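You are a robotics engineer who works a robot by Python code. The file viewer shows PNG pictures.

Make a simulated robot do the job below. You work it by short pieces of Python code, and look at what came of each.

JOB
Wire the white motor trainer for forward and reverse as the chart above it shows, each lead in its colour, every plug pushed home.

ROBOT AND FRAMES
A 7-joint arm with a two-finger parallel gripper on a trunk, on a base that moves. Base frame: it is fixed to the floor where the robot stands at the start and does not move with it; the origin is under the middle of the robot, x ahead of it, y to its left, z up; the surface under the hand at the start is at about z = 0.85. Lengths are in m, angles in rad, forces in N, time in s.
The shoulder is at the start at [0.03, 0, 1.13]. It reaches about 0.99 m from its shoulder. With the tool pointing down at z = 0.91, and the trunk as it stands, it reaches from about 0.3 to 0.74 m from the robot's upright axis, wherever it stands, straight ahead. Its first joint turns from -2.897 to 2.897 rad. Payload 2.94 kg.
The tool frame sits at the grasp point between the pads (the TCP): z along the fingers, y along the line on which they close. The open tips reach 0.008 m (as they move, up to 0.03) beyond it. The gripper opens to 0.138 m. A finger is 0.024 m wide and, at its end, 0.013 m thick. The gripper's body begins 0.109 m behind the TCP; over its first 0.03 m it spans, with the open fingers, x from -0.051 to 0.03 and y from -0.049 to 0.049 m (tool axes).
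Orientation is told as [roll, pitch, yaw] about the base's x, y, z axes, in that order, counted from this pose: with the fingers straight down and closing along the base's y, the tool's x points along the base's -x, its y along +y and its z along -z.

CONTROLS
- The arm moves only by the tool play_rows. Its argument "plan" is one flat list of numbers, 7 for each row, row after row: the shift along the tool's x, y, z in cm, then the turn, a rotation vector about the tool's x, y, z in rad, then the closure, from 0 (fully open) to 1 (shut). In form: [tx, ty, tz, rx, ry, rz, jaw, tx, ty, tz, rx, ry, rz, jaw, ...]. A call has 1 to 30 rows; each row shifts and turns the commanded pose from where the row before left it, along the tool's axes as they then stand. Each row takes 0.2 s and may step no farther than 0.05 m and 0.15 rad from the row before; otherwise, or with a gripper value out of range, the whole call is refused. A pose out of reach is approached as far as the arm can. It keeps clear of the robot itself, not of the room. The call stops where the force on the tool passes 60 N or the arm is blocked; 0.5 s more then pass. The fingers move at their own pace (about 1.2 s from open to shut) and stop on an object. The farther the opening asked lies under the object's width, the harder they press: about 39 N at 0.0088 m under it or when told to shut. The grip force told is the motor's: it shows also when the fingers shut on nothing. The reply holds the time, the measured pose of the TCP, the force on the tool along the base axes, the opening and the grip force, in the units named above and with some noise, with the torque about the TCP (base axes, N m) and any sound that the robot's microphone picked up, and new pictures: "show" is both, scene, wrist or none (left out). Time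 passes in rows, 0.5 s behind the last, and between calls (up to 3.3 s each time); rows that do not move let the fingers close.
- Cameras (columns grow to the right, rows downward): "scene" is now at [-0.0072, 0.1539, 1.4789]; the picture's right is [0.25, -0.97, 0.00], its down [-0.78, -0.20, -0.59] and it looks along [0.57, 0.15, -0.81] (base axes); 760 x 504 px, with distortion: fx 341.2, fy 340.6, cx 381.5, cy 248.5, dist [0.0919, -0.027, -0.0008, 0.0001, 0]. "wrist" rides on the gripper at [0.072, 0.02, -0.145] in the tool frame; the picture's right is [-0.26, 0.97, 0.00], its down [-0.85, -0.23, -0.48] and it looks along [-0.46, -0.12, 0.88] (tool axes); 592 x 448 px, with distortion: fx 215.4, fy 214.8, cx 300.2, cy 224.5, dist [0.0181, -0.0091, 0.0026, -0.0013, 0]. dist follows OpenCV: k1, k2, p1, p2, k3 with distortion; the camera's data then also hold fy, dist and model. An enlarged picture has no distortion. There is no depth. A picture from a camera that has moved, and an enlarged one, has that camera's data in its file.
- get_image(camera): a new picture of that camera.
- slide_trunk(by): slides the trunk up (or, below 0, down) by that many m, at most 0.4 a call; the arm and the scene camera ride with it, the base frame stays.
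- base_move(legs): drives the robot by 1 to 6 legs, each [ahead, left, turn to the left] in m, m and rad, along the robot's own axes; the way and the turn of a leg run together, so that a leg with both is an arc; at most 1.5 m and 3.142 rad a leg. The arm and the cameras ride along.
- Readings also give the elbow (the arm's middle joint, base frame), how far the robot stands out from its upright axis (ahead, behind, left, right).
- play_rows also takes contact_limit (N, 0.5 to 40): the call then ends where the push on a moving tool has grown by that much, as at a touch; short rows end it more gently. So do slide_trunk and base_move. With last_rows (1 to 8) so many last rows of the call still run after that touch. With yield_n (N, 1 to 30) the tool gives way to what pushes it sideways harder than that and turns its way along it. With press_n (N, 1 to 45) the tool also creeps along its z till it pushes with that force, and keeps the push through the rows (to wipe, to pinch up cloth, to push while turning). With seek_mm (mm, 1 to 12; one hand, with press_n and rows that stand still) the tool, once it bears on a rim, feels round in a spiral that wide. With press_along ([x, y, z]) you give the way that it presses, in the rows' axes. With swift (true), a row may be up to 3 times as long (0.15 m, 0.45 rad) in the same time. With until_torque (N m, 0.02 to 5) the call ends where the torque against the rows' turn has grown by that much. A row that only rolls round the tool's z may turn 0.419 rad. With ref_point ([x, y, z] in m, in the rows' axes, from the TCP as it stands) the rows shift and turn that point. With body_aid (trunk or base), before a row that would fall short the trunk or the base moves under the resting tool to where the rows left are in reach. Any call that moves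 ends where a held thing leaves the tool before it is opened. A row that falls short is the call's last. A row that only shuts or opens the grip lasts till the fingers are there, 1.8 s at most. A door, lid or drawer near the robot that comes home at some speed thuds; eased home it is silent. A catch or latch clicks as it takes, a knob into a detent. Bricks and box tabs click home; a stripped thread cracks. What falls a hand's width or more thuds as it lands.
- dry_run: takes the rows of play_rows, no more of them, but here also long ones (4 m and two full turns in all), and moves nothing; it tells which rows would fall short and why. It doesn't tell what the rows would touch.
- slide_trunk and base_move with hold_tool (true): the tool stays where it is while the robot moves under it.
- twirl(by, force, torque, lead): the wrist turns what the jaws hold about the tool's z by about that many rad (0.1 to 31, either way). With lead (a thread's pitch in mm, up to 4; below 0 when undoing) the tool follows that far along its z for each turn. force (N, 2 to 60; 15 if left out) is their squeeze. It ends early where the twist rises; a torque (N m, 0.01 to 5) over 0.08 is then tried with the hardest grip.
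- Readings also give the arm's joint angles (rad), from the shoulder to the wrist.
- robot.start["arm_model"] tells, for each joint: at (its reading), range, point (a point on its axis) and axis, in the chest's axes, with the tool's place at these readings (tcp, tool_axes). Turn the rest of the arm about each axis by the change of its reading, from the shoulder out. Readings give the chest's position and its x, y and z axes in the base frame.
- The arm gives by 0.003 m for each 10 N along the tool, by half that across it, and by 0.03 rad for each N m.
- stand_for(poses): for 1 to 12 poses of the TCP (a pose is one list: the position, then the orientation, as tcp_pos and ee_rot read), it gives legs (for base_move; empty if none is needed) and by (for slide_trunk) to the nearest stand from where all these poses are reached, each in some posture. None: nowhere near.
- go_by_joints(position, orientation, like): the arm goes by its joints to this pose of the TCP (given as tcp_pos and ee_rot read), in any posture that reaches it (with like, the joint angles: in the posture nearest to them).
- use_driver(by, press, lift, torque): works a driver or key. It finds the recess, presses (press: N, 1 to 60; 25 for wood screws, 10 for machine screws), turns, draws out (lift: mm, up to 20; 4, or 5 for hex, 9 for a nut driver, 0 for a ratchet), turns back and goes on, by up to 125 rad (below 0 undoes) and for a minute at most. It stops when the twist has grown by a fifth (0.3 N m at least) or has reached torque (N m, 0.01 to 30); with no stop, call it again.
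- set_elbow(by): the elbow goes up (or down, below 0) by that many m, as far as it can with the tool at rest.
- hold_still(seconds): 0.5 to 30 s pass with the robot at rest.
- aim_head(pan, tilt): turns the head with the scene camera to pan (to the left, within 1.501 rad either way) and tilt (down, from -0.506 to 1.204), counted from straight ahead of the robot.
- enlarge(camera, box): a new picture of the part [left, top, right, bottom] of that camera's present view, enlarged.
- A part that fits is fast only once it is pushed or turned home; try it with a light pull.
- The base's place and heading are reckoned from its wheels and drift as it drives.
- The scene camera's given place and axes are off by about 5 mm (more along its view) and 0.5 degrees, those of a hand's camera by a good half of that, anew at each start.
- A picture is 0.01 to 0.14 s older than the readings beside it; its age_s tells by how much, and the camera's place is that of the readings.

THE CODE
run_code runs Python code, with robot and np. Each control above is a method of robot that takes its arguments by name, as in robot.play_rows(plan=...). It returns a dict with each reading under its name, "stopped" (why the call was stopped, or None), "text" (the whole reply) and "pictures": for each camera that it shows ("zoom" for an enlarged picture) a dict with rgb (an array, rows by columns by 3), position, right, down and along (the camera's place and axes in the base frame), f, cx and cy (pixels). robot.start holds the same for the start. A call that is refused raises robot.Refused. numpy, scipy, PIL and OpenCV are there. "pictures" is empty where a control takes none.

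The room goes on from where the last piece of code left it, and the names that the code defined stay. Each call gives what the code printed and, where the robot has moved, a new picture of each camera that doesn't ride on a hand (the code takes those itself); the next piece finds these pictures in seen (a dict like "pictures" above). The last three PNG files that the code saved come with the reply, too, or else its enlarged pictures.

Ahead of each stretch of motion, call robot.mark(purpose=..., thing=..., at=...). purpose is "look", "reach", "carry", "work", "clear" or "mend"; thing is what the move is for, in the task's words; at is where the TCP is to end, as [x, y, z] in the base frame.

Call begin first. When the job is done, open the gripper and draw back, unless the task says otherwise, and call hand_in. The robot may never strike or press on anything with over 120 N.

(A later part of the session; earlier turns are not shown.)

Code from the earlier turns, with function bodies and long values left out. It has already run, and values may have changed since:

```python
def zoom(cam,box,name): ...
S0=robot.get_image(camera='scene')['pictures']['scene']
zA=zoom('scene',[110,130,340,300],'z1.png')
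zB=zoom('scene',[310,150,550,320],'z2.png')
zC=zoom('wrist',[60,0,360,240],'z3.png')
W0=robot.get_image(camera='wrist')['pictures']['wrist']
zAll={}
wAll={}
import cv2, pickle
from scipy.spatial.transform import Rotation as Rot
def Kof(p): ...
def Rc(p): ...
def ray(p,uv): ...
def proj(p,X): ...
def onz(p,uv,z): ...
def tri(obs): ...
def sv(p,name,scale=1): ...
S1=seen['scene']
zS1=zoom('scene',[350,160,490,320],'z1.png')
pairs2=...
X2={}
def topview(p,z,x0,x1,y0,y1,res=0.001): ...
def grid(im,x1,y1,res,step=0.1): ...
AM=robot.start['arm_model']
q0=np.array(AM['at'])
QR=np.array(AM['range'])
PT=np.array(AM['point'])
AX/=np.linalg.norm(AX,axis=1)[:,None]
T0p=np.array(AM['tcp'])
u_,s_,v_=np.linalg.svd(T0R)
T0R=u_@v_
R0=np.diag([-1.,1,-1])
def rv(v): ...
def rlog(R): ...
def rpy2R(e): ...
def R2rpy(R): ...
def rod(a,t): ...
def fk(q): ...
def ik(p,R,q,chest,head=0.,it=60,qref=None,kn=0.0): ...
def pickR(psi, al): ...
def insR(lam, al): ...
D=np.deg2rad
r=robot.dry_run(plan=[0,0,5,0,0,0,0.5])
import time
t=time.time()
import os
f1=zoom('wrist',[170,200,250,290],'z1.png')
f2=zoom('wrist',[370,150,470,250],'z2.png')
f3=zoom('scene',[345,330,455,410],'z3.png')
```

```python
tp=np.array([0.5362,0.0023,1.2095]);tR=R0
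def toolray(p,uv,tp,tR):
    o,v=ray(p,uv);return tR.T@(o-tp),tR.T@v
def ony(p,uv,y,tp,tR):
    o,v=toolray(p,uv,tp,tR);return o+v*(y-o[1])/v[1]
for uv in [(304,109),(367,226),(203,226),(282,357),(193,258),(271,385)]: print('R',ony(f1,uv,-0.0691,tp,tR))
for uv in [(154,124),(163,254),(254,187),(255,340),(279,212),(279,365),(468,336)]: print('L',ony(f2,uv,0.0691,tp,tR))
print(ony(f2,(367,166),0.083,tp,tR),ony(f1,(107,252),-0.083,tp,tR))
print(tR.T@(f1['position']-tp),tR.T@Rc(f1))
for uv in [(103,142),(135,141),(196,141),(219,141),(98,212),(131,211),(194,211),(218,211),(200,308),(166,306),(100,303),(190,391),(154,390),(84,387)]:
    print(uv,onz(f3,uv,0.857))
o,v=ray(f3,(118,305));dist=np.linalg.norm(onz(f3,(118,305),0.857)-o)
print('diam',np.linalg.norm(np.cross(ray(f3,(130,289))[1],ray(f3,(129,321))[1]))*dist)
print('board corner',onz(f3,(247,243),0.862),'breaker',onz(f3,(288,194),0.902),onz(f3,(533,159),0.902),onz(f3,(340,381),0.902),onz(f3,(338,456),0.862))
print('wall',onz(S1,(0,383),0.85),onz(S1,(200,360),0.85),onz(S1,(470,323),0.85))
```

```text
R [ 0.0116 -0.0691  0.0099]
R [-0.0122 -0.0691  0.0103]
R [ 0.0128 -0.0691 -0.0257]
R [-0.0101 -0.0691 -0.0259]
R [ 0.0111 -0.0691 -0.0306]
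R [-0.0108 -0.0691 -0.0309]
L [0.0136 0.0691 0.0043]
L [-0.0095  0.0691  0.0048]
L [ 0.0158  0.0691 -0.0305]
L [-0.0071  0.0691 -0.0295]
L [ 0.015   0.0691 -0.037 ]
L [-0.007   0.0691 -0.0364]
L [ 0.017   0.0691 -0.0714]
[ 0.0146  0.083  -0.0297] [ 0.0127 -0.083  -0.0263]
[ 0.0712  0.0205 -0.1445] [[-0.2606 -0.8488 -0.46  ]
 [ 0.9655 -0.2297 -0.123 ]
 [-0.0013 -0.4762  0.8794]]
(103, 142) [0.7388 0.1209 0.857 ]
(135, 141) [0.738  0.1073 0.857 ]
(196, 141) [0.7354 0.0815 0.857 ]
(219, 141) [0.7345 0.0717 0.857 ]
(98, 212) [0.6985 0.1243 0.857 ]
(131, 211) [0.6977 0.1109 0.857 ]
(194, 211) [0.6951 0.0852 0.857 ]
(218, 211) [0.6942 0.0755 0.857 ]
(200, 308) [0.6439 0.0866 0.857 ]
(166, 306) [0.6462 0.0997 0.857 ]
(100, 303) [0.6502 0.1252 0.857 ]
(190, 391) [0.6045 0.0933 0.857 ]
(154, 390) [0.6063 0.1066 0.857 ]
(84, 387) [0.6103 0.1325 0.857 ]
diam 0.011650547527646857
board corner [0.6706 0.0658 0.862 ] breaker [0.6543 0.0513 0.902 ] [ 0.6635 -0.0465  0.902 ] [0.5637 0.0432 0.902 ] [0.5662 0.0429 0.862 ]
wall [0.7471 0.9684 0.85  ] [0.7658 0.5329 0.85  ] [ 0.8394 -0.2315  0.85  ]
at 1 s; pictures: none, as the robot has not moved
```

```python
from scipy.spatial.transform import Slerp
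from scipy.interpolate import CubicSpline, PchipInterpolator
class St: pass
st=St(); st.r=None
LOG=[];PICS=[]
def upd(r):
    st.r=r; st.p=np.array(r['tcp_pos'],float); st.R=rpy2R(r['ee_rot']); st.q=np.array(r['joint angles']);st.chest=np.array(r['chest position']);st.head=r['robot x, y, heading'][2]
    LOG.append({k:v for k,v in r.items() if k!='pictures'})
def brief(r=None):
    r=r or st.r
    print('t',r['clock'],'stop:',r['stopped'],'| p',r['tcp_pos'],'rpy',r['ee_rot'],'F',r['ft_force'],'M',r['moment'],'w',r['grip_width'],'gf',r['grasp_force'],'q',r['joint angles'])
    known=('clock','tcp_pos','ee_rot','ft_force','moment','grip_width','grasp_force','joint angles','elbow','trunk travel','robot x','stands out','chest','head pan')
    for l in r['text'].split('\n'):
        if not l.startswith(known): print('   >',l)
st.p=np.array([0.5362,0.0023,1.2095]);st.R=R0.copy();st.q=q0.copy();st.chest=np.array([0,0,1.1293]);st.head=0.;st.jaw=0.
st.cp=st.p.copy();st.cR=st.R.copy()
def jaw_of(w): return float(np.clip(1-w/0.138,0,1))
def rows_from(poses,jaws,p=None,R=None):
    p=st.p if p is None else p;R=st.R if R is None else R;out=[]
    for (p2,R2),j in zip(poses,jaws):
        out+=list(R.T@(p2-p)*100)+list(rlog(R.T@R2))+[float(j)];p,R=p2,R2
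    return [float(x) for x in out]
def resample(dense,vmax=0.04,wmax=0.13,ease=True,nmin=1):
    # dense list of poses -> rows with a gentle start and end
    s=[0]
    for (a,A),(b,B) in zip(dense[:-1],dense[1:]):
        s.append(s[-1]+max(np.linalg.norm(b-a)/vmax,np.linalg.norm(rlog(A.T@B))/wmax,1e-9))
    s=np.array(s);L=s[-1]
    if ease and L>2:
        n=int(np.ceil(L+1.0));w=np.ones(n);w[0]=0.55;w[-1]=0.45
    else:
        n=max(nmin,int(np.ceil(L)));w=np.ones(n)
    ss=np.cumsum(w)/w.sum()*L
    P=np.array([d[0] for d in dense]);sl=Slerp(s,Rot.from_matrix([d[1] for d in dense]))
    return [(np.array([np.interp(x,s,P[:,i]) for i in range(3)]),sl(min(x,L)).as_matrix()) for x in ss]
def line(a,b,n=40,ref=np.zeros(3)):
    (p1,R1),(p2,R2)=a,b;w=rlog(R1.T@R2);out=[]
    for t in np.linspace(0,1,n):
        R=R1@rv(w*t);out.append(((p1+R1@ref)*(1-t)+(p2+R2@ref)*t-R@ref,R))
    return out
def simq(poses,q=None,chest=None,head=None,show=True):
    q=st.q if q is None else q;chest=st.chest if chest is None else chest;head=st.head if head is None else head;res=[]
    for p,R in poses:
        q,e,ps=ik(p,R,q,chest,head,it=20,qref=np.array([q[0],q[1],0,q[3],0,q[5],0]),kn=0.02);res.append((q,e,ps))
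        if show: print(np.round(q,2),'e%.4f'%e,'elb',np.round(ps[3],2),'wr',np.round(ps[5],3))
    return res
def dry(poses):
    if len(poses)>30:
        idx=np.unique(np.linspace(0,len(poses)-1,30).round().astype(int));poses=[poses[i] for i in idx]
    r=robot.dry_run(plan=rows_from(poses,[st.jaw]*len(poses)));print('dry:',r['text']);return r
def play(poses,jaw=None,quiet=False,**kw):
    if jaw is None: jaw=st.jaw
    jaws=[jaw]*len(poses) if np.isscalar(jaw) else list(jaw)
    for i in range(0,len(poses),30):
        r=robot.play_rows(plan=rows_from(poses[i:i+30],jaws[i:i+30]),**kw);upd(r);st.jaw=jaws[i:i+30][-1]
        if not quiet or r['stopped']: brief(r)
        if r['stopped']:break
    if not r['stopped'] and not quiet: print('   err',np.round((st.p-poses[-1][0])*1000,1),np.round(rlog(st.R@poses[-1][1].T),4))
    return r
ZT=0.85;RP=0.006;ZTIP=0.030
def graspTCP(back,psi,al,clear=0.001,u=None,ztip=None):
    # back: centre of the rear face of the plug body; the low pad corner stands u along the plug from it
    ztip=ZTIP if ztip is None else ztip
    R=pickR(psi,al);d=np.array([np.cos(psi),np.sin(psi),0])
    if u is None: u=0.026-0.024*np.sin(al)-0.003
    C1=np.array(back,float)+d*u;C1[2]=back[2]-RP+clear
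    return C1-R@np.array([-0.012,0,ztip]),R
g=graspTCP(np.array([0.6951,0.0852,0.856]),D(84),D(50));print(g)
pre=(g[0]+np.array([0,-0.03,0.13]),g[1])
path=resample(line((st.p,st.R),pre));print(len(path))
simq(path+[g]);dry(path+[g])
```

```text
(array([0.6945, 0.0798, 0.8817]), array([[ 0.0801,  0.9945,  0.0672],
       [ 0.7618, -0.1045,  0.6393],
       [ 0.6428,  0.    , -0.766 ]]))
15
[-0.13  0.39 -0.2   1.22  0.1   1.56  0.  ] e0.0000 elb [0.2  0.02 1.45] wr [ 0.548 -0.002  1.474]
[-0.09  0.45 -0.18  1.16  0.14  1.59  0.1 ] e0.0000 elb [0.22 0.01 1.44] wr [ 0.568 -0.011  1.459]
[-0.06  0.51 -0.16  1.11  0.19  1.61  0.2 ] e0.0000 elb [0.24 0.01 1.43] wr [ 0.586 -0.021  1.443]
[-0.03  0.57 -0.14  1.07  0.24  1.63  0.31] e0.0000 elb [0.25 0.   1.41] wr [ 0.603 -0.032  1.426]
[ 0.    0.63 -0.13  1.02  0.28  1.64  0.41] e0.0000 elb [ 0.27 -0.01  1.4 ] wr [ 0.618 -0.043  1.409]
[ 0.03  0.68 -0.11  0.98  0.33  1.64  0.51] e0.0000 elb [ 0.28 -0.01  1.39] wr [ 0.632 -0.054  1.391]
[ 0.06  0.73 -0.09  0.95  0.38  1.64  0.61] e0.0000 elb [ 0.29 -0.02  1.37] wr [ 0.643 -0.065  1.372]
[ 0.09  0.78 -0.08  0.92  0.42  1.62  0.71] e0.0000 elb [ 0.31 -0.03  1.36] wr [ 0.653 -0.076  1.352]
[ 0.11  0.82 -0.06  0.91  0.47  1.6   0.81] e0.0000 elb [ 0.31 -0.03  1.35] wr [ 0.661 -0.086  1.333]
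[ 0.13  0.85 -0.04  0.89  0.51  1.58  0.91] e0.0000 elb [ 0.32 -0.04  1.34] wr [ 0.667 -0.096  1.312]
[ 0.15  0.89 -0.03  0.89  0.55  1.54  1.  ] e0.0000 elb [ 0.33 -0.05  1.33] wr [ 0.672 -0.104  1.292]
[ 0.17  0.92 -0.01  0.9   0.59  1.5   1.09] e0.0000 elb [ 0.33 -0.05  1.32] wr [ 0.675 -0.112  1.271]
[0.18 0.94 0.01 0.91 0.63 1.44 1.18] e0.0000 elb [ 0.34 -0.06  1.31] wr [ 0.676 -0.118  1.25 ]
[0.2  0.96 0.02 0.93 0.67 1.39 1.26] e0.0000 elb [ 0.34 -0.06  1.31] wr [ 0.676 -0.123  1.229]
[0.21 0.97 0.04 0.94 0.68 1.36 1.3 ] e0.0000 elb [ 0.34 -0.06  1.3 ] wr [ 0.676 -0.124  1.22 ]
[0.18 1.13 0.08 1.01 0.7  1.14 1.18] e0.0000 elb [ 0.37 -0.06  1.25] wr [ 0.676 -0.094  1.09 ]
dry: every row is in reach
at 1 s; pictures: scene
```

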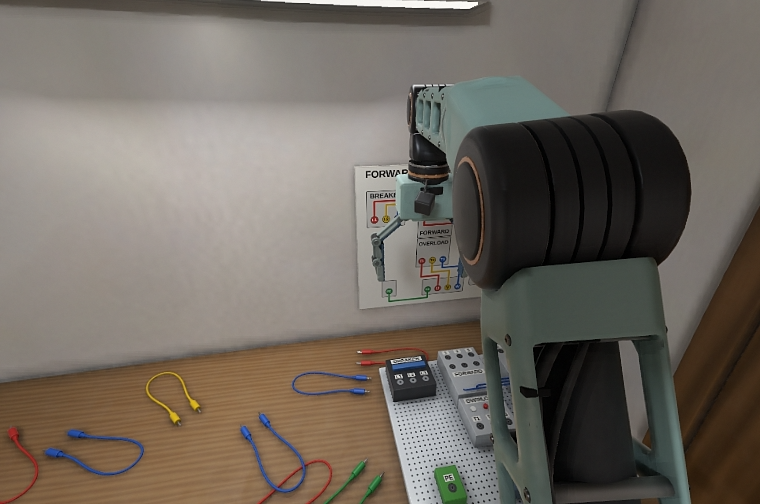

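```python
def shot(cam='wrist'):
    p=robot.get_image(camera=cam)['pictures'][cam];p['tp']=st.p.copy();p['tR']=st.R.copy();p['cam']=cam;return p
def zoomat(full,X,half,name=None,cam=None):
    cam=cam or full['cam'];H,W=full['rgb'].shape[:2]
    u,v=proj(full,X)[0] if len(X)==3 else X
    hw=half;hh=half*H/W
    u=np.clip(u,hw,W-hw);v=np.clip(v,hh,H-hh)
    p=robot.enlarge(camera=cam,box=[int(round(u-hw)),int(round(v-hh)),int(round(u+hw)),int(round(v+hh))])['pictures']['zoom']
    p['tp']=st.p.copy();p['tR']=st.R.copy();p['cam']=cam
    if name: sv(p,name)
    return p
for p in [W0,f1,f2,zC]+list(wAll.values()): p['tp']=st.p.copy();p['tR']=R0.copy();p['cam']='wrist'
robot.mark(purpose='reach',thing='first plug of the red lead for L1',at=list(g[0]))
play(path,jaw_of(0.026))
W1=shot();sv(W1,'w.png',2)
S2=shot('scene')
z=zoomat(S2,st.p,70,'z1.png')
```

```text
t 4.8 stop: None | p [0.6949, 0.0496, 1.011] rpy [-0.004, 0.699, -1.678] F [0.0, 0.1, 0.8] M [0.01, 0.0, 0.0] w 0.0259 gf 0.1 q [0.094, 0.986, -0.215, 0.93, 0.883, 1.429, 1.232]
   > joints allow a turn about the tool's z of: [1.745, -4.712]
   err [ 0.4 -0.2 -0.7] [0.0012 0.003  0.0001]
at 5 s; pictures: scene, w.png, z1.png
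```

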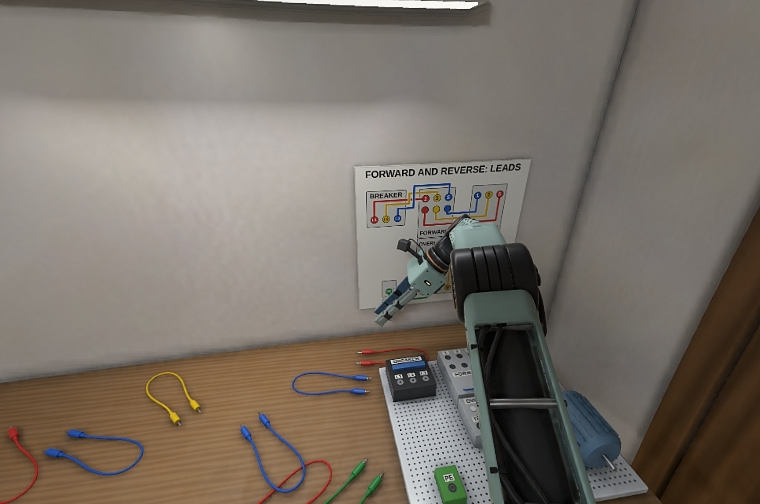

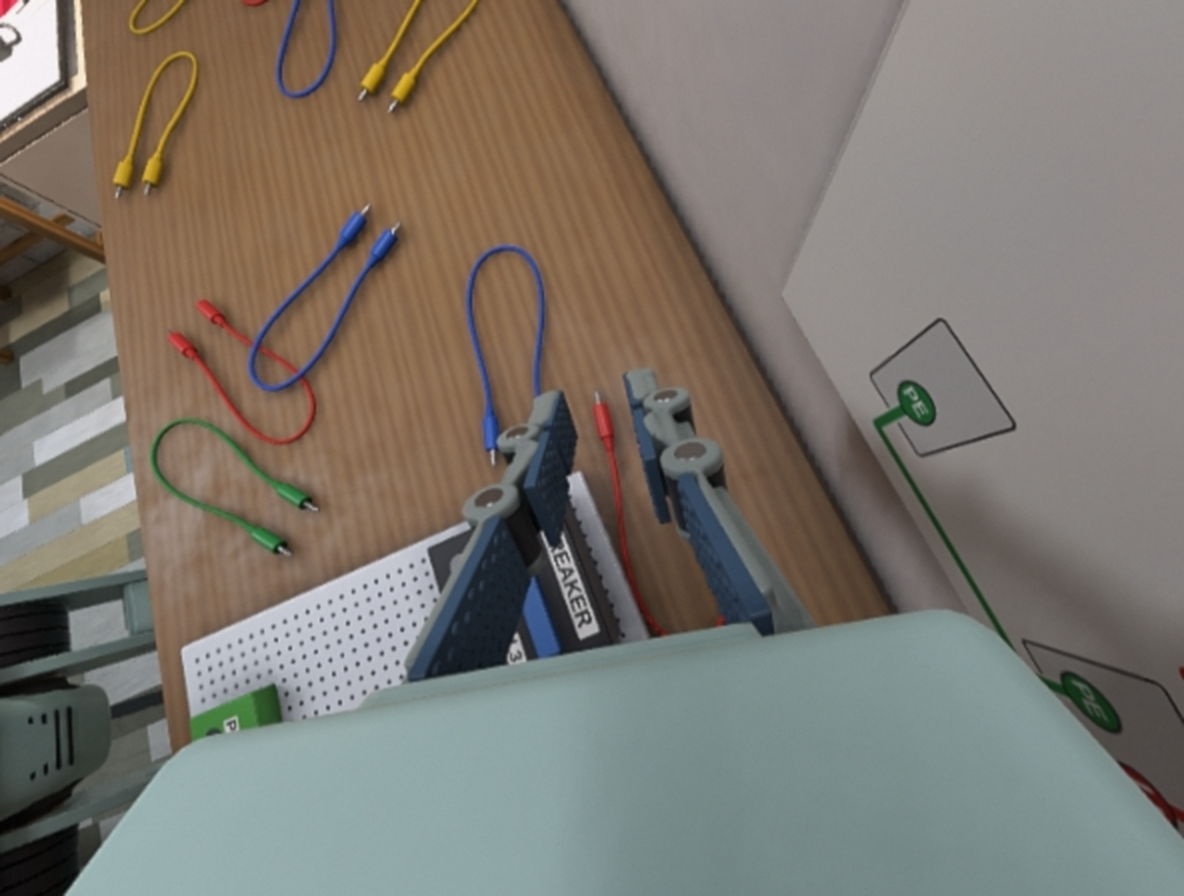

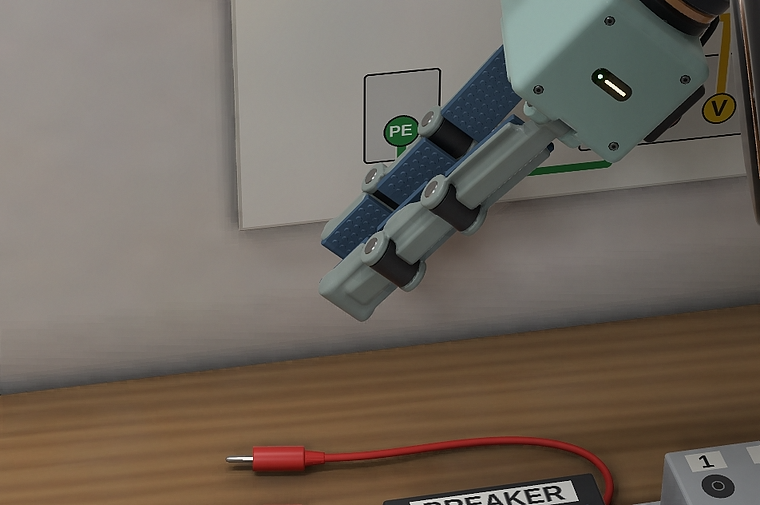

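```python
zF=z
zchart=zoom('scene',[355,155,535,255],'z1.png')
w1a=zoomat(W1,(300,205),50,'z2.png')
w1b=zoomat(W1,(130,255),50,'z3.png')
w1c=zoomat(W1,(185,120),50)
w1d=zoomat(W1,(195,45),50)
w1e=zoomat(W1,(70,85),50)
w1f=zoomat(W1,(100,165),50)
w1g=zoomat(W1,(150,320),70)
w1h=zoomat(W1,(255,215),50)
```

```text
at 5 s; pictures: z1.png, z2.png, z3.png
```

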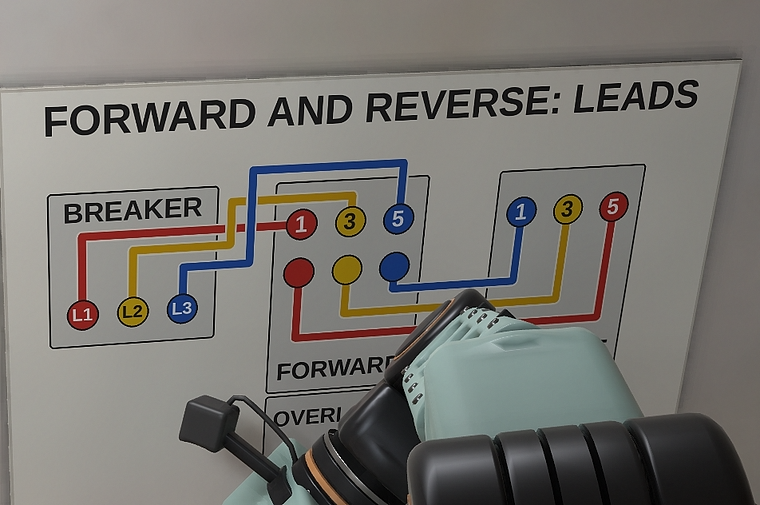

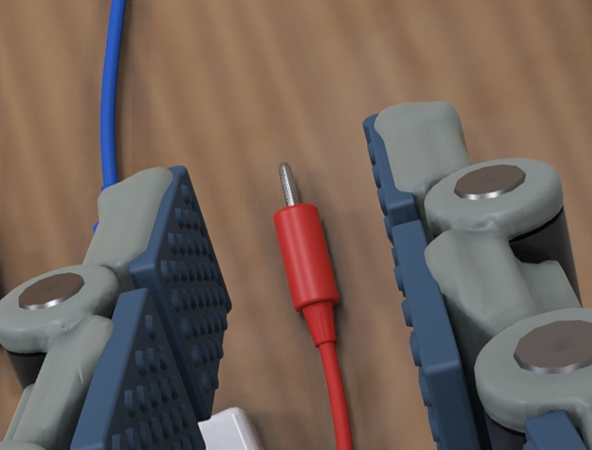

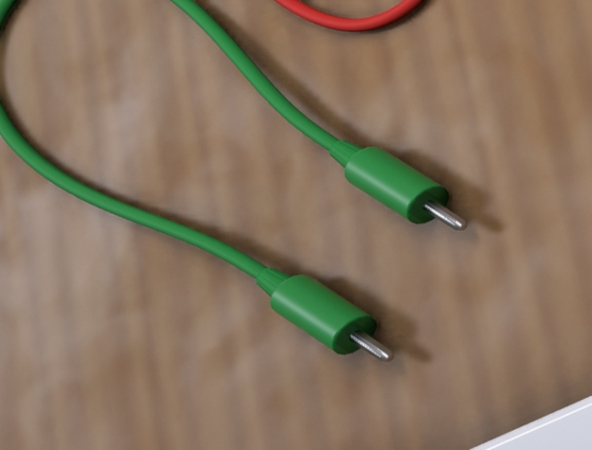

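```python
from scipy.optimize import least_squares
from scipy.ndimage import map_coordinates, gaussian_filter, gaussian_filter1d
for p in [S0,S1,zA,zB,zS1,f3,zchart]+list(zAll.values()): p['cam']='scene'
CAL={'wrist':np.zeros(6),'scene':np.zeros(6)}
def cam(p,cal=None):
    d=(cal or CAL)[p['cam']]
    if '_R' not in p: p['_R']=Rc(p)
    R=p['_R'];return np.array(p['position'],float)+R@d[:3],R@rv(d[3:])
def P(p,X,cal=None):
    o,R=cam(p,cal);Xc=(np.atleast_2d(X)-o)@R
    x=Xc[:,0]/Xc[:,2];y=Xc[:,1]/Xc[:,2]
    if 'dist' in p:
        k1,k2,p1,p2,k3=p['dist'];r2=x*x+y*y;g_=1+k1*r2+k2*r2*r2
        x,y=x*g_+2*p1*x*y+p2*(r2+2*x*x),y*g_+p1*(r2+2*y*y)+2*p2*x*y
    return np.c_[p['f']*x+p['cx'],p.get('fy',p['f'])*y+p['cy']]
def RAY(p,uv):
    K,d=Kof(p);x=cv2.undistortPointsIter(np.array([[uv]],float),K,d,None,None,(3,50,1e-9))[0,0]
    o,R=cam(p);v=R@np.array([x[0],x[1],1.]);return o,v/np.linalg.norm(v)
def ONZ(p,uv,z):
    o,v=RAY(p,uv);return o+v*(z-o[2])/v[2]
def TRI(obs):
    A=np.zeros((3,3));b=np.zeros(3);rs=[RAY(p,uv) for p,uv in obs]
    for o,v in rs:
        M=np.eye(3)-np.outer(v,v);A+=M;b+=M@o
    X=np.linalg.solve(A,b);return X,np.array([np.linalg.norm(np.cross(X-o,v)) for o,v in rs])
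def score(p,col):
    key='_s'+col
    if key in p:return p[key]
    im=gaussian_filter(p['rgb'].astype(np.float32),(0.6,0.6,0));R_,G,B=im[...,0],im[...,1],im[...,2];S=R_+G+B+25
    if col=='r': s=np.clip(((R_-2*G+B)/S-0.05)/0.25,0,1)
    elif col=='g': s=np.clip(((G-np.maximum(R_,B))/S-0.02)/0.16,0,1)
    elif col=='b': s=np.clip(((B-1.25*G)/S-0.045)/0.1,0,1)
    elif col=='y': s=np.clip(((G-2*B)/S+0.0)/0.24,0,1)
    else: s=im.mean(-1)/255
    p[key]=s;return s
PL=dict(r=0.006,L=0.026,pin=0.0135)
def plug_samples(p,c,d,PLp=None):
    # c: centre of the front face, d: pin direction; gives (a,cos,sin) model samples on the outline
    o,_=cam(p);w=o-(c-d*PL['L']/2);e1=w-d*(w@d);dist=np.linalg.norm(e1);e1/=dist;e2=np.cross(d,e1)
    th=np.arccos(min(PL['r']/dist,1));S=[]
    for a in np.linspace(0.07,0.93,16):
        for sg in(1,-1): S.append((a,sg*th,0))
    for end,a in((1,0.),(2,1.)):
        facing=((o-(c-d*a*PL['L']))@d)*(1 if end==1 else -1)>0
        for t in np.linspace(-1.25,1.25,15): S.append((a,t+(np.pi if facing else 0),end))
    S=np.array(S);return S,e1
def plug_pts(S,e1,c,d,r=None,L=None):
    r=r or PL['r'];L=L or PL['L'];e1=e1-d*(e1@d);e1=e1/np.linalg.norm(e1);e2=np.cross(d,e1)
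    return c-np.outer(S[:,0]*L,d)+r*(np.outer(np.cos(S[:,1]),e1)+np.outer(np.sin(S[:,1]),e2))
def edges(s,uv,n,rng,sign=-1,thr=0.12):
    t=np.arange(-rng-2,rng+2.01,0.25);pts=uv[:,None,:]+t[None,:,None]*n[:,None,:]
    v=map_coordinates(s,[pts[...,1],pts[...,0]],order=1,mode='nearest')
    gr=sign*gaussian_filter1d(v,3,axis=1,order=1,mode='nearest')*4
    w=np.exp(-0.5*(t/(rng*1.0))**2);i=np.argmax(gr*w,1);k=np.arange(len(uv))
    H,W=s.shape;e=uv+t[i][:,None]*n
    ok=(gr[k,i]>thr)&(i>2)&(i<len(t)-3)&(e[:,0]>2)&(e[:,0]<W-3)&(e[:,1]>2)&(e[:,1]<H-3)
    return e,ok
def plug_edges(p,col,c,d,rng_m,mask=None):
    S,e1=plug_samples(p,c,d);X=plug_pts(S,e1,c,d);uv=P(p,X)
    S2=S.copy();S2[S[:,2]==0,0]+=0.01;S2[S[:,2]>0,1]+=0.01
    tg=P(p,plug_pts(S2,e1,c,d))-uv;n=np.c_[tg[:,1],-tg[:,0]];n/=np.linalg.norm(n,axis=1)[:,None]+1e-12
    ce=P(p,c-d*PL['L']/2)[0];n*=np.sign(((uv-ce)*n).sum(1))[:,None]
    ppm=p['f']/((c-cam(p)[0])@cam(p)[1][:,2])
    e,ok=edges(score(p,col),uv,n,max(2.0,rng_m*ppm),thr=0.10)
    ax=P(p,np.array([c,c-d*PL['L']]));a=(ax[1]-ax[0])/np.linalg.norm(ax[1]-ax[0]);lat=np.abs((uv-ce)@np.array([a[1],-a[0]]))/ppm
    ok&=~((S[:,2]==2)&(lat<0.0041))
    ok&=~((S[:,2]==1)&(lat<0.0024))
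    if mask is not None: ok&=mask(p,X,S)
    return dict(p=p,S=S[ok],e1=e1,n=n[ok],e=e[ok],ppm=ppm)
def plug_res(E,c,d,cal=None,r=None,L=None):
    if len(E['S'])==0:return np.zeros(0)
    return ((P(E['p'],plug_pts(E['S'],E['e1'],c,d,r,L),cal)-E['e'])*E['n']).sum(1)
def dirv(psi,el=0.): return np.array([np.cos(psi)*np.cos(el),np.sin(psi)*np.cos(el),np.sin(el)])
def fit_plug(ps,col,c,d,z=None,rngs=(0.005,0.003,0.0015,0.001,0.0006),zs=0.0003,els=0.02,mask=None,verbose=True):
    c=np.array(c,float);d=np.array(d,float);d/=np.linalg.norm(d)
    for rg in rngs:
        Es=[plug_edges(p,col,c,d,rg,mask) for p in ps]
        b1=np.cross(d,[0.3,0.2,0.9]);b1/=np.linalg.norm(b1);b2=np.cross(d,b1)
        def un(x):
            dd=d+b1*x[3]*0.05+b2*x[4]*0.05;return c+x[:3]*1e-3,dd/np.linalg.norm(dd)
        def f(x):
            cc,dd=un(x);r=[plug_res(E,cc,dd) for E in Es]+[x*0.03]
            r=np.concatenate(r);r=np.sign(r)*np.sqrt(2*sc*sc*np.log1p(0.5*(r/sc)**2))
            if z is not None: r=np.r_[r,(cc[2]-dd[2]*0.013-z)/zs,dd[2]/els]
            return r
        sc=max(0.6,rg*Es[0]['ppm']*0.25)
        c,d=un(least_squares(f,np.zeros(5)).x)
    if verbose: print('plug',np.round(c,4),'dir',np.round(d,3),'psi %.1f el %.1f'%(np.degrees(np.arctan2(d[1],d[0])),np.degrees(np.arcsin(d[2]))),[(len(E['S']),round(float(np.median(np.abs(plug_res(E,c,d)))),2) if len(E['S']) else None) for E in Es])
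    return c,d,Es
def draw_plug(im,p,c,d,colr=(255,255,255),E=None,s=1):
    S,e1=plug_samples(p,c,d)
    for uv in P(p,plug_pts(S,e1,c,d)): cv2.circle(im,tuple(np.round(((uv+0.5)*s-0.5)*16).astype(int).tolist()),16,colr,-1,cv2.LINE_AA,4)
    uv=P(p,c+d*PL['pin'])[0];cv2.drawMarker(im,tuple(np.round((uv+0.5)*s-0.5).astype(int).tolist()),(0,255,0),cv2.MARKER_CROSS,9,1)
    return im
def big(p,s=1.5): return cv2.resize(p['rgb'],None,fx=s,fy=s,interpolation=cv2.INTER_CUBIC)
c,d,Es=fit_plug([w1a],'r',[0.6977,0.1109,0.856],dirv(D(84)),z=0.856)
sv(draw_plug(big(w1a,2),w1a,c,d,s=2),'z1.png')
c,d,Es=fit_plug([f3],'r',[0.6977,0.1109,0.856],dirv(D(84)),z=0.856)
sv(draw_plug(big(f3,2),f3,c,d,s=2),'z2.png')
c,d,Es=fit_plug([wAll[3]],'r',[0.6977,0.1109,0.856],dirv(D(84)),z=0.856,rngs=(0.008,0.005,0.003,0.002,0.001))
sv(np.hstack([score(w1a,'r'),score(w1b,'g')]).__mul__(255).astype(np.uint8),'z3.png')
```

```text
plug [0.689  0.1173 0.856 ] dir [ 0.153  0.988 -0.   ] psi 81.2 el -0.0 [(6, 0.07)]
plug [0.6986 0.1113 0.8559] dir [ 0.096  0.995 -0.004] psi 84.5 el -0.2 [(49, 0.02)]
plug [0.6845 0.1159 0.856 ] dir [0.081 0.997 0.001] psi 85.3 el 0.1 [(48, 0.22)]
at 5 s; pictures: z1.png, z2.png, z3.png
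```

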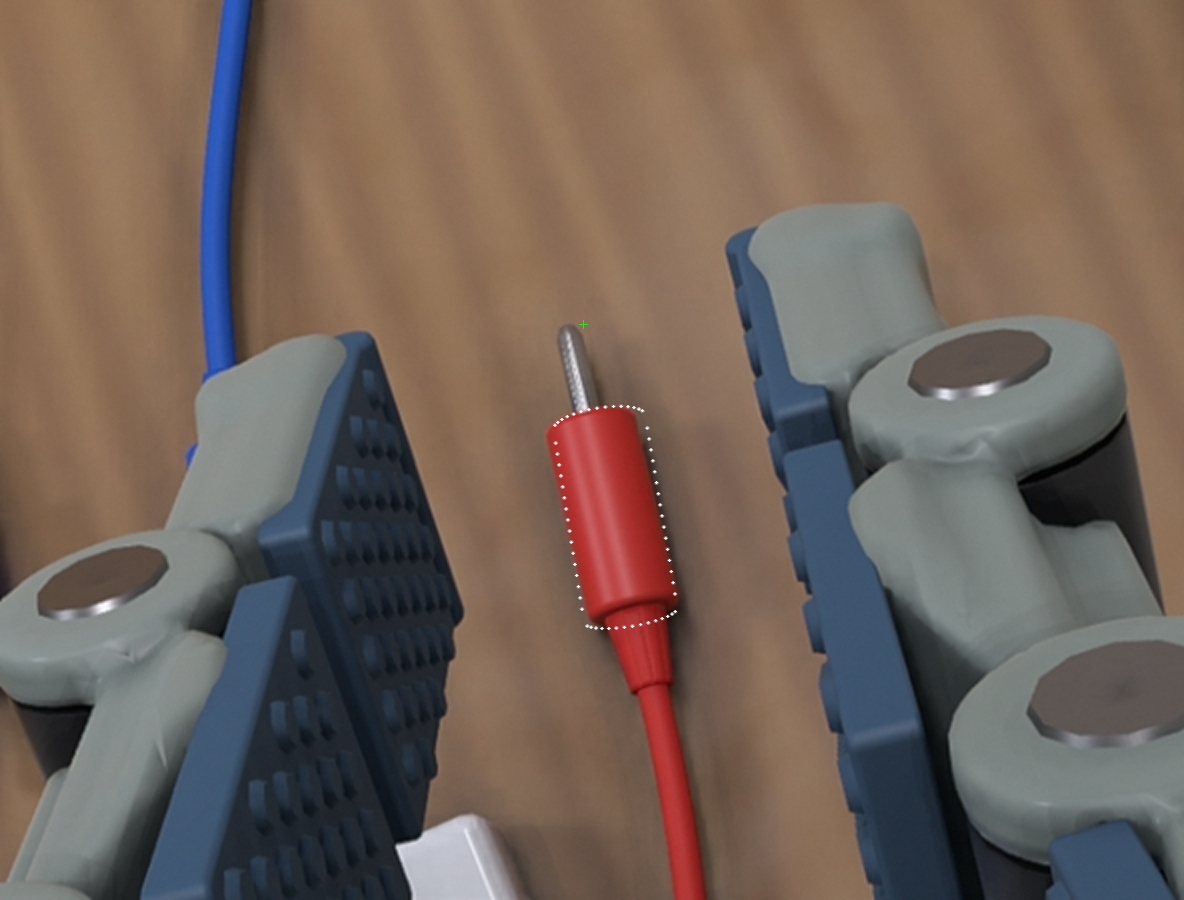

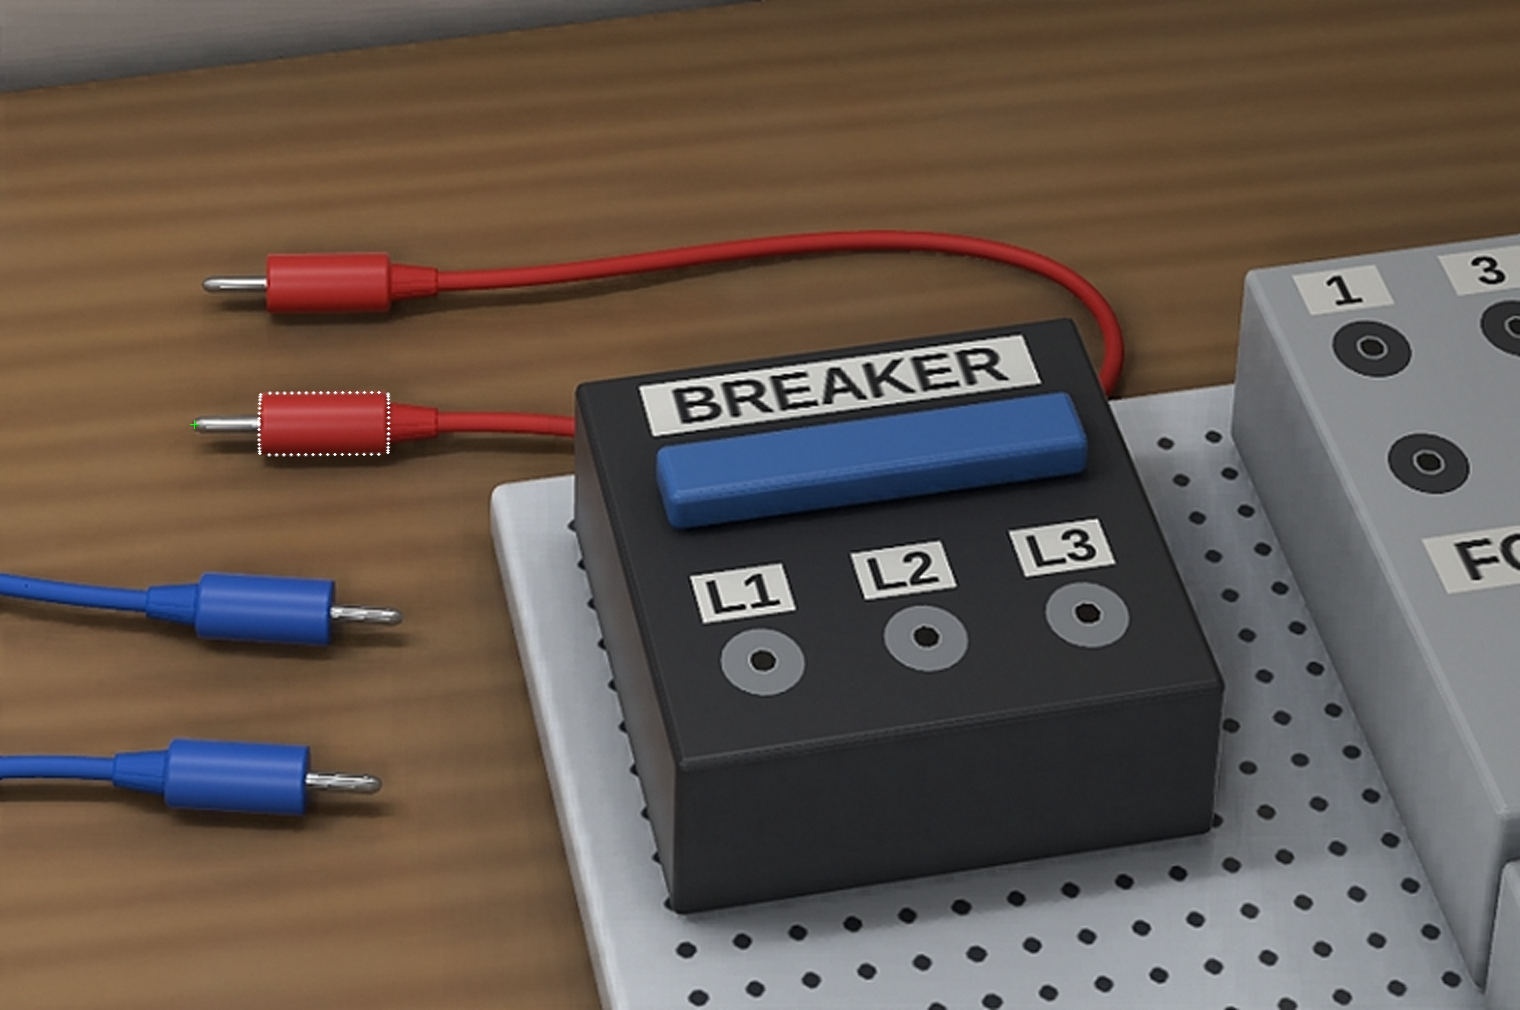

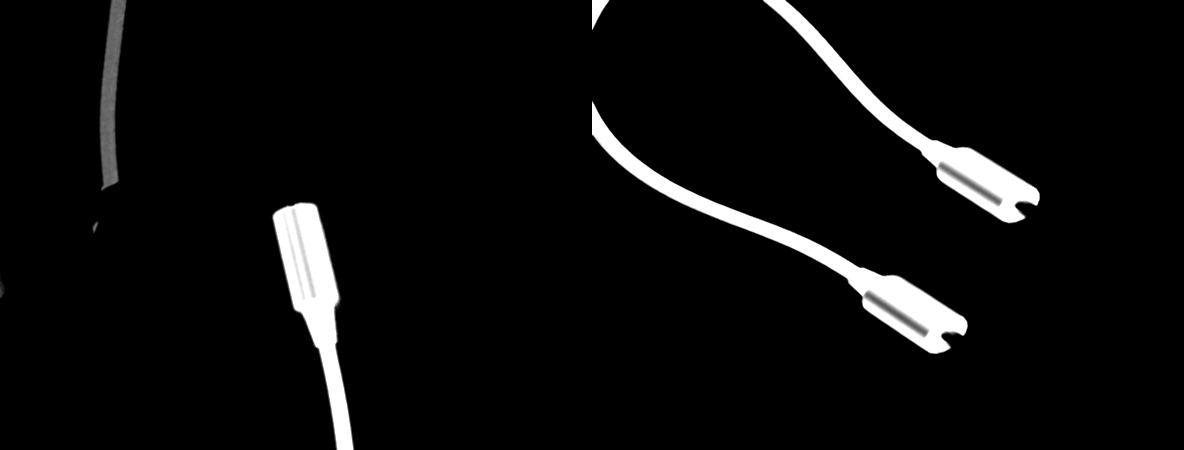

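```python
def circ(c,d,r,n=24):
    b1=np.cross(d,[0.3,0.2,0.9]);b1/=np.linalg.norm(b1);b2=np.cross(d,b1);t=np.linspace(0,2*np.pi,n,endpoint=False)
    return c+r*(np.outer(np.cos(t),b1)+np.outer(np.sin(t),b2))
def plug_mask(p,c,d,off=(0,0),shape=None):
    m=np.zeros(shape or p['rgb'].shape[:2],np.uint8);L=PL['L']
    for A in (np.vstack([circ(c,d,PL['r']),circ(c-d*L,d,PL['r'])]),np.vstack([circ(c-d*L,d,0.0038),circ(c-d*(L+0.01),d,0.0025)])):
        h=cv2.convexHull(np.round((P(p,A)-off)*16).astype(np.int32));cv2.fillConvexPoly(m,h,1,cv2.LINE_8,4)
    return m
def coarse(p,col,c,d,rng=0.02,z=None,dpsi=(0,)):
    s=score(p,col);o,R=cam(p);ppm=p['f']/((c-o)@R[:,2]);best=None
    for dp in dpsi:
        dd=rod([0,0,1],dp)@d;mid=c-d*0.013;cc=mid+dd*0.013
        ce=P(p,mid)[0];h=int(ppm*0.035)+3;off=np.round(ce)-h
        m=plug_mask(p,cc,dd,off,(2*h+1,2*h+1));k=max(3,int(ppm*0.003)*2+1)
        ring=cv2.dilate(m,np.ones((k,k),np.uint8))-m;T=(m/max(m.sum(),1)-0.8*ring/max(ring.sum(),1)).astype(np.float32)
        resp=cv2.filter2D(s.astype(np.float32),-1,T,borderType=cv2.BORDER_CONSTANT)
        yy,xx=np.mgrid[:s.shape[0],:s.shape[1]];resp[np.hypot(xx-ce[0],yy-ce[1])>rng*ppm]=-1
        i=np.unravel_index(np.argmax(resp),resp.shape)
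        if best is None or resp[i]>best[0]:
            uv=np.array([i[1],i[0]])+ce-np.round(ce)
            if z is not None: X=ONZ(p,uv,mid[2])
            else:
                o_,v=RAY(p,uv);X=o_+v*np.linalg.norm(mid-o_)
            best=(resp[i],X+dd*0.013,dd)
    return best[1],best[2],best[0]
def inview(p,X,m=25):
    o,R=cam(p)
    if ((X-o)@R[:,2])<0.03:return False
    u,v=P(p,X)[0];H,W=p['rgb'].shape[:2];return m<u<W-m and m<v<H-m
PLUGS={'Ra1':('r',(0.698,0.111),84),'Ra2':('r',(0.738,0.107),84),'Ba1':('b',(0.646,0.100),-99),'Ba2':('b',(0.606,0.107),-99),
'G1':('g',(0.438,0.120),-45),'G2':('g',(0.4095,0.092),-45),'Rb1':('r',(0.365,0.346),124),'Rb2':('r',(0.330,0.326),124),
'Bb1':('b',(0.564,0.335),35),'Bb2':('b',(0.538,0.365),35),'Ya1':('y',(0.597,0.479),-141),'Ya2':('y',(0.568,0.507),-141),
'Yb1':('y',(0.313,0.523),-113),'Yb2':('y',(0.277,0.536),-113),'Bc1':('b',(0.576,0.712),75),'Bc2':('b',(0.539,0.722),75),
'Rc1':('r',(0.596,0.829),48),'Rc2':('r',(0.568,0.858),48),'Yc1':('y',(0.470,0.841),24),'Yc2':('y',(0.453,0.877),24)}
imgs=[zAll[i] for i in range(7)]+[f3]+[wAll[i] for i in (3,4,5,6)]+[f2,w1a,w1b,w1c,w1d,w1e,w1f,w1h]
names=['s%d'%i for i in range(7)]+['f3','wA3','wA4','wA5','wA6','f2','w1a','w1b','w1c','w1d','w1e','w1f','w1h']
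PE_={}
for k,(col,xy,ps) in PLUGS.items():
    c0=np.array([*xy,0.856]);d0=dirv(D(ps));PE_[k]=[]
    for nm,p in zip(names,imgs):
        if not inview(p,c0-d0*0.013,12):continue
        c,d,sc=coarse(p,col,c0,d0,0.021,0.856,dpsi=(-0.1,0,0.1))
        if sc<0.7:continue
        c,d,Es=fit_plug([p],col,c,d,z=0.856,rngs=(0.002,0.001,0.0007),verbose=False)
        n=len(Es[0]['S']);me=np.median(np.abs(plug_res(Es[0],c,d))) if n else 9
        print(k,nm,c[:2],'%.1f'%np.degrees(np.arctan2(d[1],d[0])),n,'%.2f'%me,'%.2f'%sc)
        if n>=36: PE_[k].append((Es[0],c,d))
```

```text
Ra1 s5 [0.6923 0.1143] 84.7 48 0.02 0.90
Ra1 f3 [0.6985 0.1113] 84.6 49 0.01 0.90
Ra1 wA3 [0.6845 0.1159] 85.2 48 0.24 0.86
Ra1 w1a [0.6878 0.1176] 85.2 48 0.18 0.90
Ra2 s5 [0.7323 0.111 ] 85.2 50 0.02 0.90
Ra2 f3 [0.7389 0.1081] 85.1 48 0.04 0.89
Ra2 wA3 [0.7243 0.1127] 85.5 48 0.23 0.85
Ba1 s5 [0.6418 0.103 ] -98.4 48 0.74 0.83
Ba1 f3 [0.6477 0.1001] -98.3 50 0.52 0.83
Ba1 wA3 [0.634  0.1052] -100.2 48 0.50 0.85
Ba1 f2 [0.6337 0.1033] -100.3 32 0.48 0.80
Ba2 s4 [0.6024 0.1102] -98.1 48 0.51 0.80
Ba2 s5 [0.6023 0.11  ] -97.9 48 0.74 0.82
Ba2 f3 [0.6078 0.1071] -98.3 50 0.54 0.84
Ba2 wA3 [0.5946 0.1122] -100.0 50 0.50 0.85
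Ba2 f2 [0.5943 0.1105] -100.3 36 0.52 0.82
Ba2 w1h [0.5978 0.1149] -98.4 34 0.76 0.80
G1 s4 [0.4371 0.1217] -44.4 48 0.38 0.86
G1 s6 [0.4372 0.1217] -44.3 48 0.51 0.88
G1 wA4 [0.4294 0.1233] -45.0 50 0.41 0.88
G1 w1b [0.4325 0.1253] -43.3 50 0.86 0.79
G2 s4 [0.4088 0.0933] -44.0 48 0.27 0.88
G2 s6 [0.4088 0.0933] -44.0 48 0.55 0.88
G2 wA4 [0.4012 0.0948] -44.6 50 0.26 0.90
G2 w1b [0.4043 0.0969] -42.4 51 0.83 0.78
Rb1 s4 [0.3624 0.3453] 123.3 48 0.03 0.89
Rb1 w1f [0.3573 0.3496] 124.3 50 0.16 0.89
Rb2 s4 [0.329  0.3234] 122.8 48 0.03 0.89
Rb2 w1f [0.3239 0.3274] 124.4 50 0.15 0.88
Bb1 s4 [0.563  0.3353] 37.2 48 0.69 0.83
Bb1 wA5 [0.5548 0.3372] 39.4 54 0.84 0.85
Bb1 w1c [0.5583 0.3396] 35.1 49 0.79 0.83
Bb2 s4 [0.5379 0.3669] 37.3 48 0.73 0.82
Bb2 wA5 [0.53   0.3688] 39.0 53 0.77 0.84
Bb2 wA6 [0.5301 0.3688] 38.9 53 0.81 0.84
Bb2 w1c [0.5335 0.3711] 34.2 49 0.91 0.84
Ya1 s3 [0.5995 0.4785] -136.7 48 0.27 0.80
Ya1 wA6 [0.592 0.48 ] -136.1 52 0.59 0.79
Ya1 w1d [0.5954 0.4827] -134.2 51 0.37 0.82
Ya2 s3 [0.5718 0.5076] -136.4 48 0.44 0.80
Ya2 wA6 [0.5645 0.5091] -135.6 52 0.53 0.81
Ya2 w1d [0.5678 0.512 ] -133.7 52 0.21 0.81
Yb1 s2 [0.3134 0.52  ] -112.8 48 0.17 0.84
Yb1 w1e [0.3099 0.5238] -109.1 52 0.26 0.76
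Yb2 s2 [0.2763 0.5353] -112.3 49 0.28 0.83
Yb2 w1e [0.2729 0.5393] -108.4 52 0.13 0.76
Bc1 s0 [0.576  0.7093] 69.5 39 0.55 0.79
Bc1 s1 [0.5756 0.709 ] 69.2 48 0.65 0.86
Bc2 s0 [0.5378 0.7223] 69.1 48 0.53 0.87
Bc2 s1 [0.5377 0.7222] 69.2 48 0.73 0.87
Rc1 s1 [0.5966 0.8295] 45.5 50 0.21 0.85
Rc2 s1 [0.568  0.8576] 45.4 50 0.22 0.85
Yc1 s0 [0.4655 0.8374] 28.2 52 0.29 0.81
Yc2 s0 [0.4477 0.8733] 28.1 52 0.29 0.82
at 5 s; pictures: none, as the robot has not moved
```

```python
def refine(p,e,n,w=3.0):
    if len(e)==0:return e
    if '_f' not in p:p['_f']=p['rgb'].astype(np.float32)
    t=np.arange(-w,w+0.01,0.25)
    for it in range(2):
        pts=e[:,None,:]+t[None,:,None]*n[:,None,:]
        v=np.stack([map_coordinates(p['_f'][...,k],[pts[...,1],pts[...,0]],order=1,mode='nearest') for k in range(3)],-1)
        a=v[:,:3].mean(1);b=v[:,-3:].mean(1);df=a-b
        al=((v-b[:,None])*df[:,None]).sum(-1)/((df*df).sum(-1)[:,None]+1e-6)
        e=e+np.clip((np.clip(al,-0.1,1.1).mean(1)-0.5)*(2*w+0.25),-1.2,1.2)[:,None]*n
    return e
_pe=plug_edges
def plug_edges(p,col,c,d,rng_m,mask=None):
    E=_pe(p,col,c,d,rng_m,mask);E['e']=refine(p,E['e'],E['n']);return E
RS=0.0075
def find_socket(p,X,light=False,rng=0.012,RS_=None,verbose=False):
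    RS_=RS_ or RS
    X=np.array(X,float);s=score(p,'l');o,R=cam(p);ppm=p['f']/((X-o)@R[:,2]);up=np.array([0,0,1.])
    t=np.linspace(0,2*np.pi,48,endpoint=False);U=np.c_[np.cos(t),np.sin(t),0*t]
    if rng>0.002:
        ce=P(p,X)[0];h=int(ppm*0.014)+3;off=np.round(ce)-h
        def disc(r):
            m=np.zeros((2*h+1,2*h+1),np.uint8);cv2.fillConvexPoly(m,np.round((P(p,X+U*r)-off)*16).astype(np.int32),1,cv2.LINE_8,4);return m.astype(np.float32)
        a=disc(RS_)-disc(RS_*0.55);b=disc(RS_*1.3)-disc(RS_);T=(a/a.sum()-b/b.sum())*(1 if light else -1)
        resp=cv2.filter2D(np.log(s+0.05).astype(np.float32),-1,T);yy,xx=np.mgrid[:s.shape[0],:s.shape[1]];resp[np.hypot(xx-ce[0],yy-ce[1])>rng*ppm]=-9
        i=np.unravel_index(np.argmax(resp),resp.shape);X=ONZ(p,np.array([i[1],i[0]])+ce-np.round(ce),X[2])
    r=RS_
    for rg in(0.0015,0.0008,0.0006):
        uv=P(p,X+U*r);tg=P(p,X+np.roll(U,-1,0)*r)-P(p,X+np.roll(U,1,0)*r);n=np.c_[tg[:,1],-tg[:,0]];n/=np.linalg.norm(n,axis=1)[:,None];n*=np.sign(((uv-P(p,X))*n).sum(1))[:,None]
        e,ok=edges(np.log(s+0.05),uv,n,max(2,rg*ppm),sign=-1 if light else 1,thr=0.04)
        if ok.sum()<12:return None
        e=refine(p,e[ok],n[ok],2.5)
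        f=lambda x:np.r_[((P(p,X+np.r_[x[:2],0]*1e-3+U[ok]*x[2]*1e-3)-e)*n[ok]).sum(1),(x[2]-RS_*1e3)*2]
        sol=least_squares(f,[0,0,r*1e3],loss='cauchy',f_scale=0.35);X=X+np.r_[sol.x[:2],0]*1e-3;r=sol.x[2]*1e-3
    res=np.abs(sol.fun[:-1]);return dict(p=p,X=X,uv=P(p,X)[0],r=r,n=int((res<0.6).sum()),med=float(np.median(res)))
e1_=np.array([0.085,-0.9964,0])*0.03
SOCK={'L1':(0.577,0.030,0.902),'F1a':(0.634,-0.095,0.908),'F1b':(0.604,-0.098,0.908),'T1':(0.459,-0.111,0.898),'MPE':(0.367,-0.141,0.888),'PE':(0.364,-0.028,0.883),'R1':(0.645,-0.238,0.908)}
SOCK={k:np.array(v) for k,v in SOCK.items()}
ROWS=[['L1','L2','L3'],['F1a','F3a','F5a'],['F1b','F3b','F5b'],['T1','T2','T3'],['MPE','U','V','W'],['R1','R3','R5'],['PE']]
for row in ROWS:
    for i,k in enumerate(row): SOCK[k]=SOCK[row[0]]+e1_*i
SO=[]
for nm,p in [('s7',zAll[7]),('s8',zAll[8]),('f3',f3),('wA0',wAll[0]),('wA1',wAll[1]),('wA2',wAll[2]),('wA3',wAll[3]),('f1',f1)]:
    for k,X in SOCK.items():
        if not inview(p,X,18):continue
        o=find_socket(p,X,k[0]=='L',0.014)
        if o is None:continue
        print(nm,k,o['X'],'%.2f'%(o['r']*1e3),o['n'],'%.2f'%o['med'])
        if o['n']>=30:o['k']=k;SO.append(o)
for k in PE_:
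    col=PLUGS[k][0];L=[]
    for E,c,d in PE_[k]:
        c,d,Es=fit_plug([E['p']],col,c,d,z=0.856,rngs=(0.001,0.0007),verbose=False);L.append((Es[0],c,d))
    PE_[k]=L;print(k,[round(float(np.median(plug_res(*x))),2) for x in L])
```

```text
s7 L1 [0.5789 0.0293 0.902 ] 7.44 48 0.07
s7 F1a [ 0.6372 -0.097   0.908 ] 7.48 48 0.04
s7 F1b [ 0.6073 -0.0994  0.908 ] 7.46 48 0.05
s7 L2 [ 0.5813 -0.0005  0.902 ] 7.44 48 0.08
s7 L3 [ 0.5837 -0.0303  0.902 ] 7.45 48 0.05
s7 F3a [ 0.6396 -0.1268  0.908 ] 7.48 48 0.07
s7 F5a [ 0.642  -0.1566  0.908 ] 7.46 48 0.06
s7 F3b [ 0.6097 -0.1292  0.908 ] 7.47 48 0.05
s7 F5b [ 0.6121 -0.159   0.908 ] 7.47 48 0.06
s8 T1 [ 0.4617 -0.1124  0.898 ] 7.49 48 0.06
s8 MPE [ 0.3697 -0.1419  0.888 ] 7.50 48 0.07
s8 PE [ 0.3659 -0.0286  0.883 ] 7.50 48 0.08
s8 T2 [ 0.4642 -0.1422  0.898 ] 7.49 48 0.09
s8 T3 [ 0.4666 -0.1721  0.898 ] 7.48 48 0.06
s8 U [ 0.3699 -0.1804  0.888 ] 7.75 10 0.33
s8 V [ 0.3746 -0.2016  0.888 ] 7.49 48 0.07
f3 L1 [0.5845 0.0256 0.902 ] 7.49 48 0.07
f3 F1a [ 0.6435 -0.1016  0.908 ] 7.53 48 0.06
f3 F1b [ 0.6133 -0.1041  0.908 ] 7.53 48 0.06
f3 L2 [ 0.587  -0.0044  0.902 ] 7.50 48 0.06
f3 L3 [ 0.5894 -0.0344  0.902 ] 7.51 48 0.08
wA0 MPE [ 0.3619 -0.1407  0.888 ] 7.46 48 0.06
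wA0 T3 [ 0.4587 -0.1707  0.898 ] 7.39 48 0.05
wA0 U [ 0.3644 -0.1707  0.888 ] 7.45 48 0.06
wA0 V [ 0.3669 -0.2005  0.888 ] 7.46 48 0.06
wA0 W [ 0.3694 -0.2304  0.888 ] 7.44 48 0.05
wA1 MPE [ 0.3618 -0.1407  0.888 ] 7.45 48 0.05
wA1 PE [ 0.3585 -0.0274  0.883 ] 7.43 48 0.05
wA1 U [ 0.3643 -0.1706  0.888 ] 7.45 48 0.05
wA2 F1a [ 0.6303 -0.0953  0.908 ] 7.34 48 0.05
wA2 F1b [ 0.6006 -0.0979  0.908 ] 7.35 48 0.04
wA2 T1 [ 0.4538 -0.1109  0.898 ] 7.39 48 0.06
wA2 R1 [ 0.6416 -0.2321  0.908 ] 7.31 32 0.05
wA2 L2 [0.5744 0.0009 0.902 ] 7.37 48 0.03
wA2 L3 [ 0.5768 -0.0289  0.902 ] 7.40 48 0.03
wA2 F3a [ 0.6327 -0.1251  0.908 ] 7.33 48 0.04
wA2 F5a [ 0.6352 -0.1549  0.908 ] 7.31 48 0.04
wA2 F3b [ 0.6031 -0.1276  0.908 ] 7.33 48 0.04
wA2 F5b [ 0.6055 -0.1574  0.908 ] 7.32 48 0.04
wA2 T2 [ 0.4563 -0.1408  0.898 ] 7.38 48 0.05
wA2 T3 [ 0.4588 -0.1707  0.898 ] 7.38 48 0.04
wA3 L1 [0.572  0.0307 0.902 ] 7.34 48 0.02
wA3 F1a [ 0.6304 -0.0954  0.908 ] 7.35 48 0.04
wA3 F1b [ 0.6006 -0.0979  0.908 ] 7.36 48 0.04
wA3 L2 [0.5744 0.0009 0.902 ] 7.37 48 0.03
wA3 L3 [ 0.5769 -0.0289  0.902 ] 7.39 48 0.03
f1 R1 [ 0.642  -0.2323  0.908 ] 7.36 32 0.05
f1 F3a [ 0.6331 -0.1252  0.908 ] 7.37 48 0.05
f1 F5a [ 0.6356 -0.1549  0.908 ] 7.36 48 0.05
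f1 R3 [ 0.647  -0.2751  0.908 ] 7.57 7 0.60
f1 R5 [ 0.6469 -0.2917  0.908 ] 7.31 32 0.05
Ra1 [0.53, 0.45, 0.72, 0.68]
Ra2 [0.63, 0.47, 0.78]
Ba1 [0.61, 0.5, 0.61]
Ba2 [0.58, 0.54, 0.46, 0.75, 0.75]
G1 [0.6, 0.72, 0.71, 0.63]
G2 [0.58, 0.67, 0.73, 0.72]
Rb1 [0.7, 0.52]
Rb2 [0.62, 0.54]
Bb1 [0.65, 0.57, 0.28]
Bb2 [0.68, 0.59, 0.61, 0.63]
Ya1 [0.56, 0.7, 0.31]
Ya2 [0.58, 0.67, 0.51]
Yb1 [0.48, 0.14]
Yb2 [0.53, -0.05]
Bc1 [0.41, 0.54]
Bc2 [0.47, 0.45]
Rc1 [0.36]
Rc2 [0.45]
Yc1 [0.64]
Yc2 [0.62]
at 5 s; pictures: none, as the robot has not moved
```

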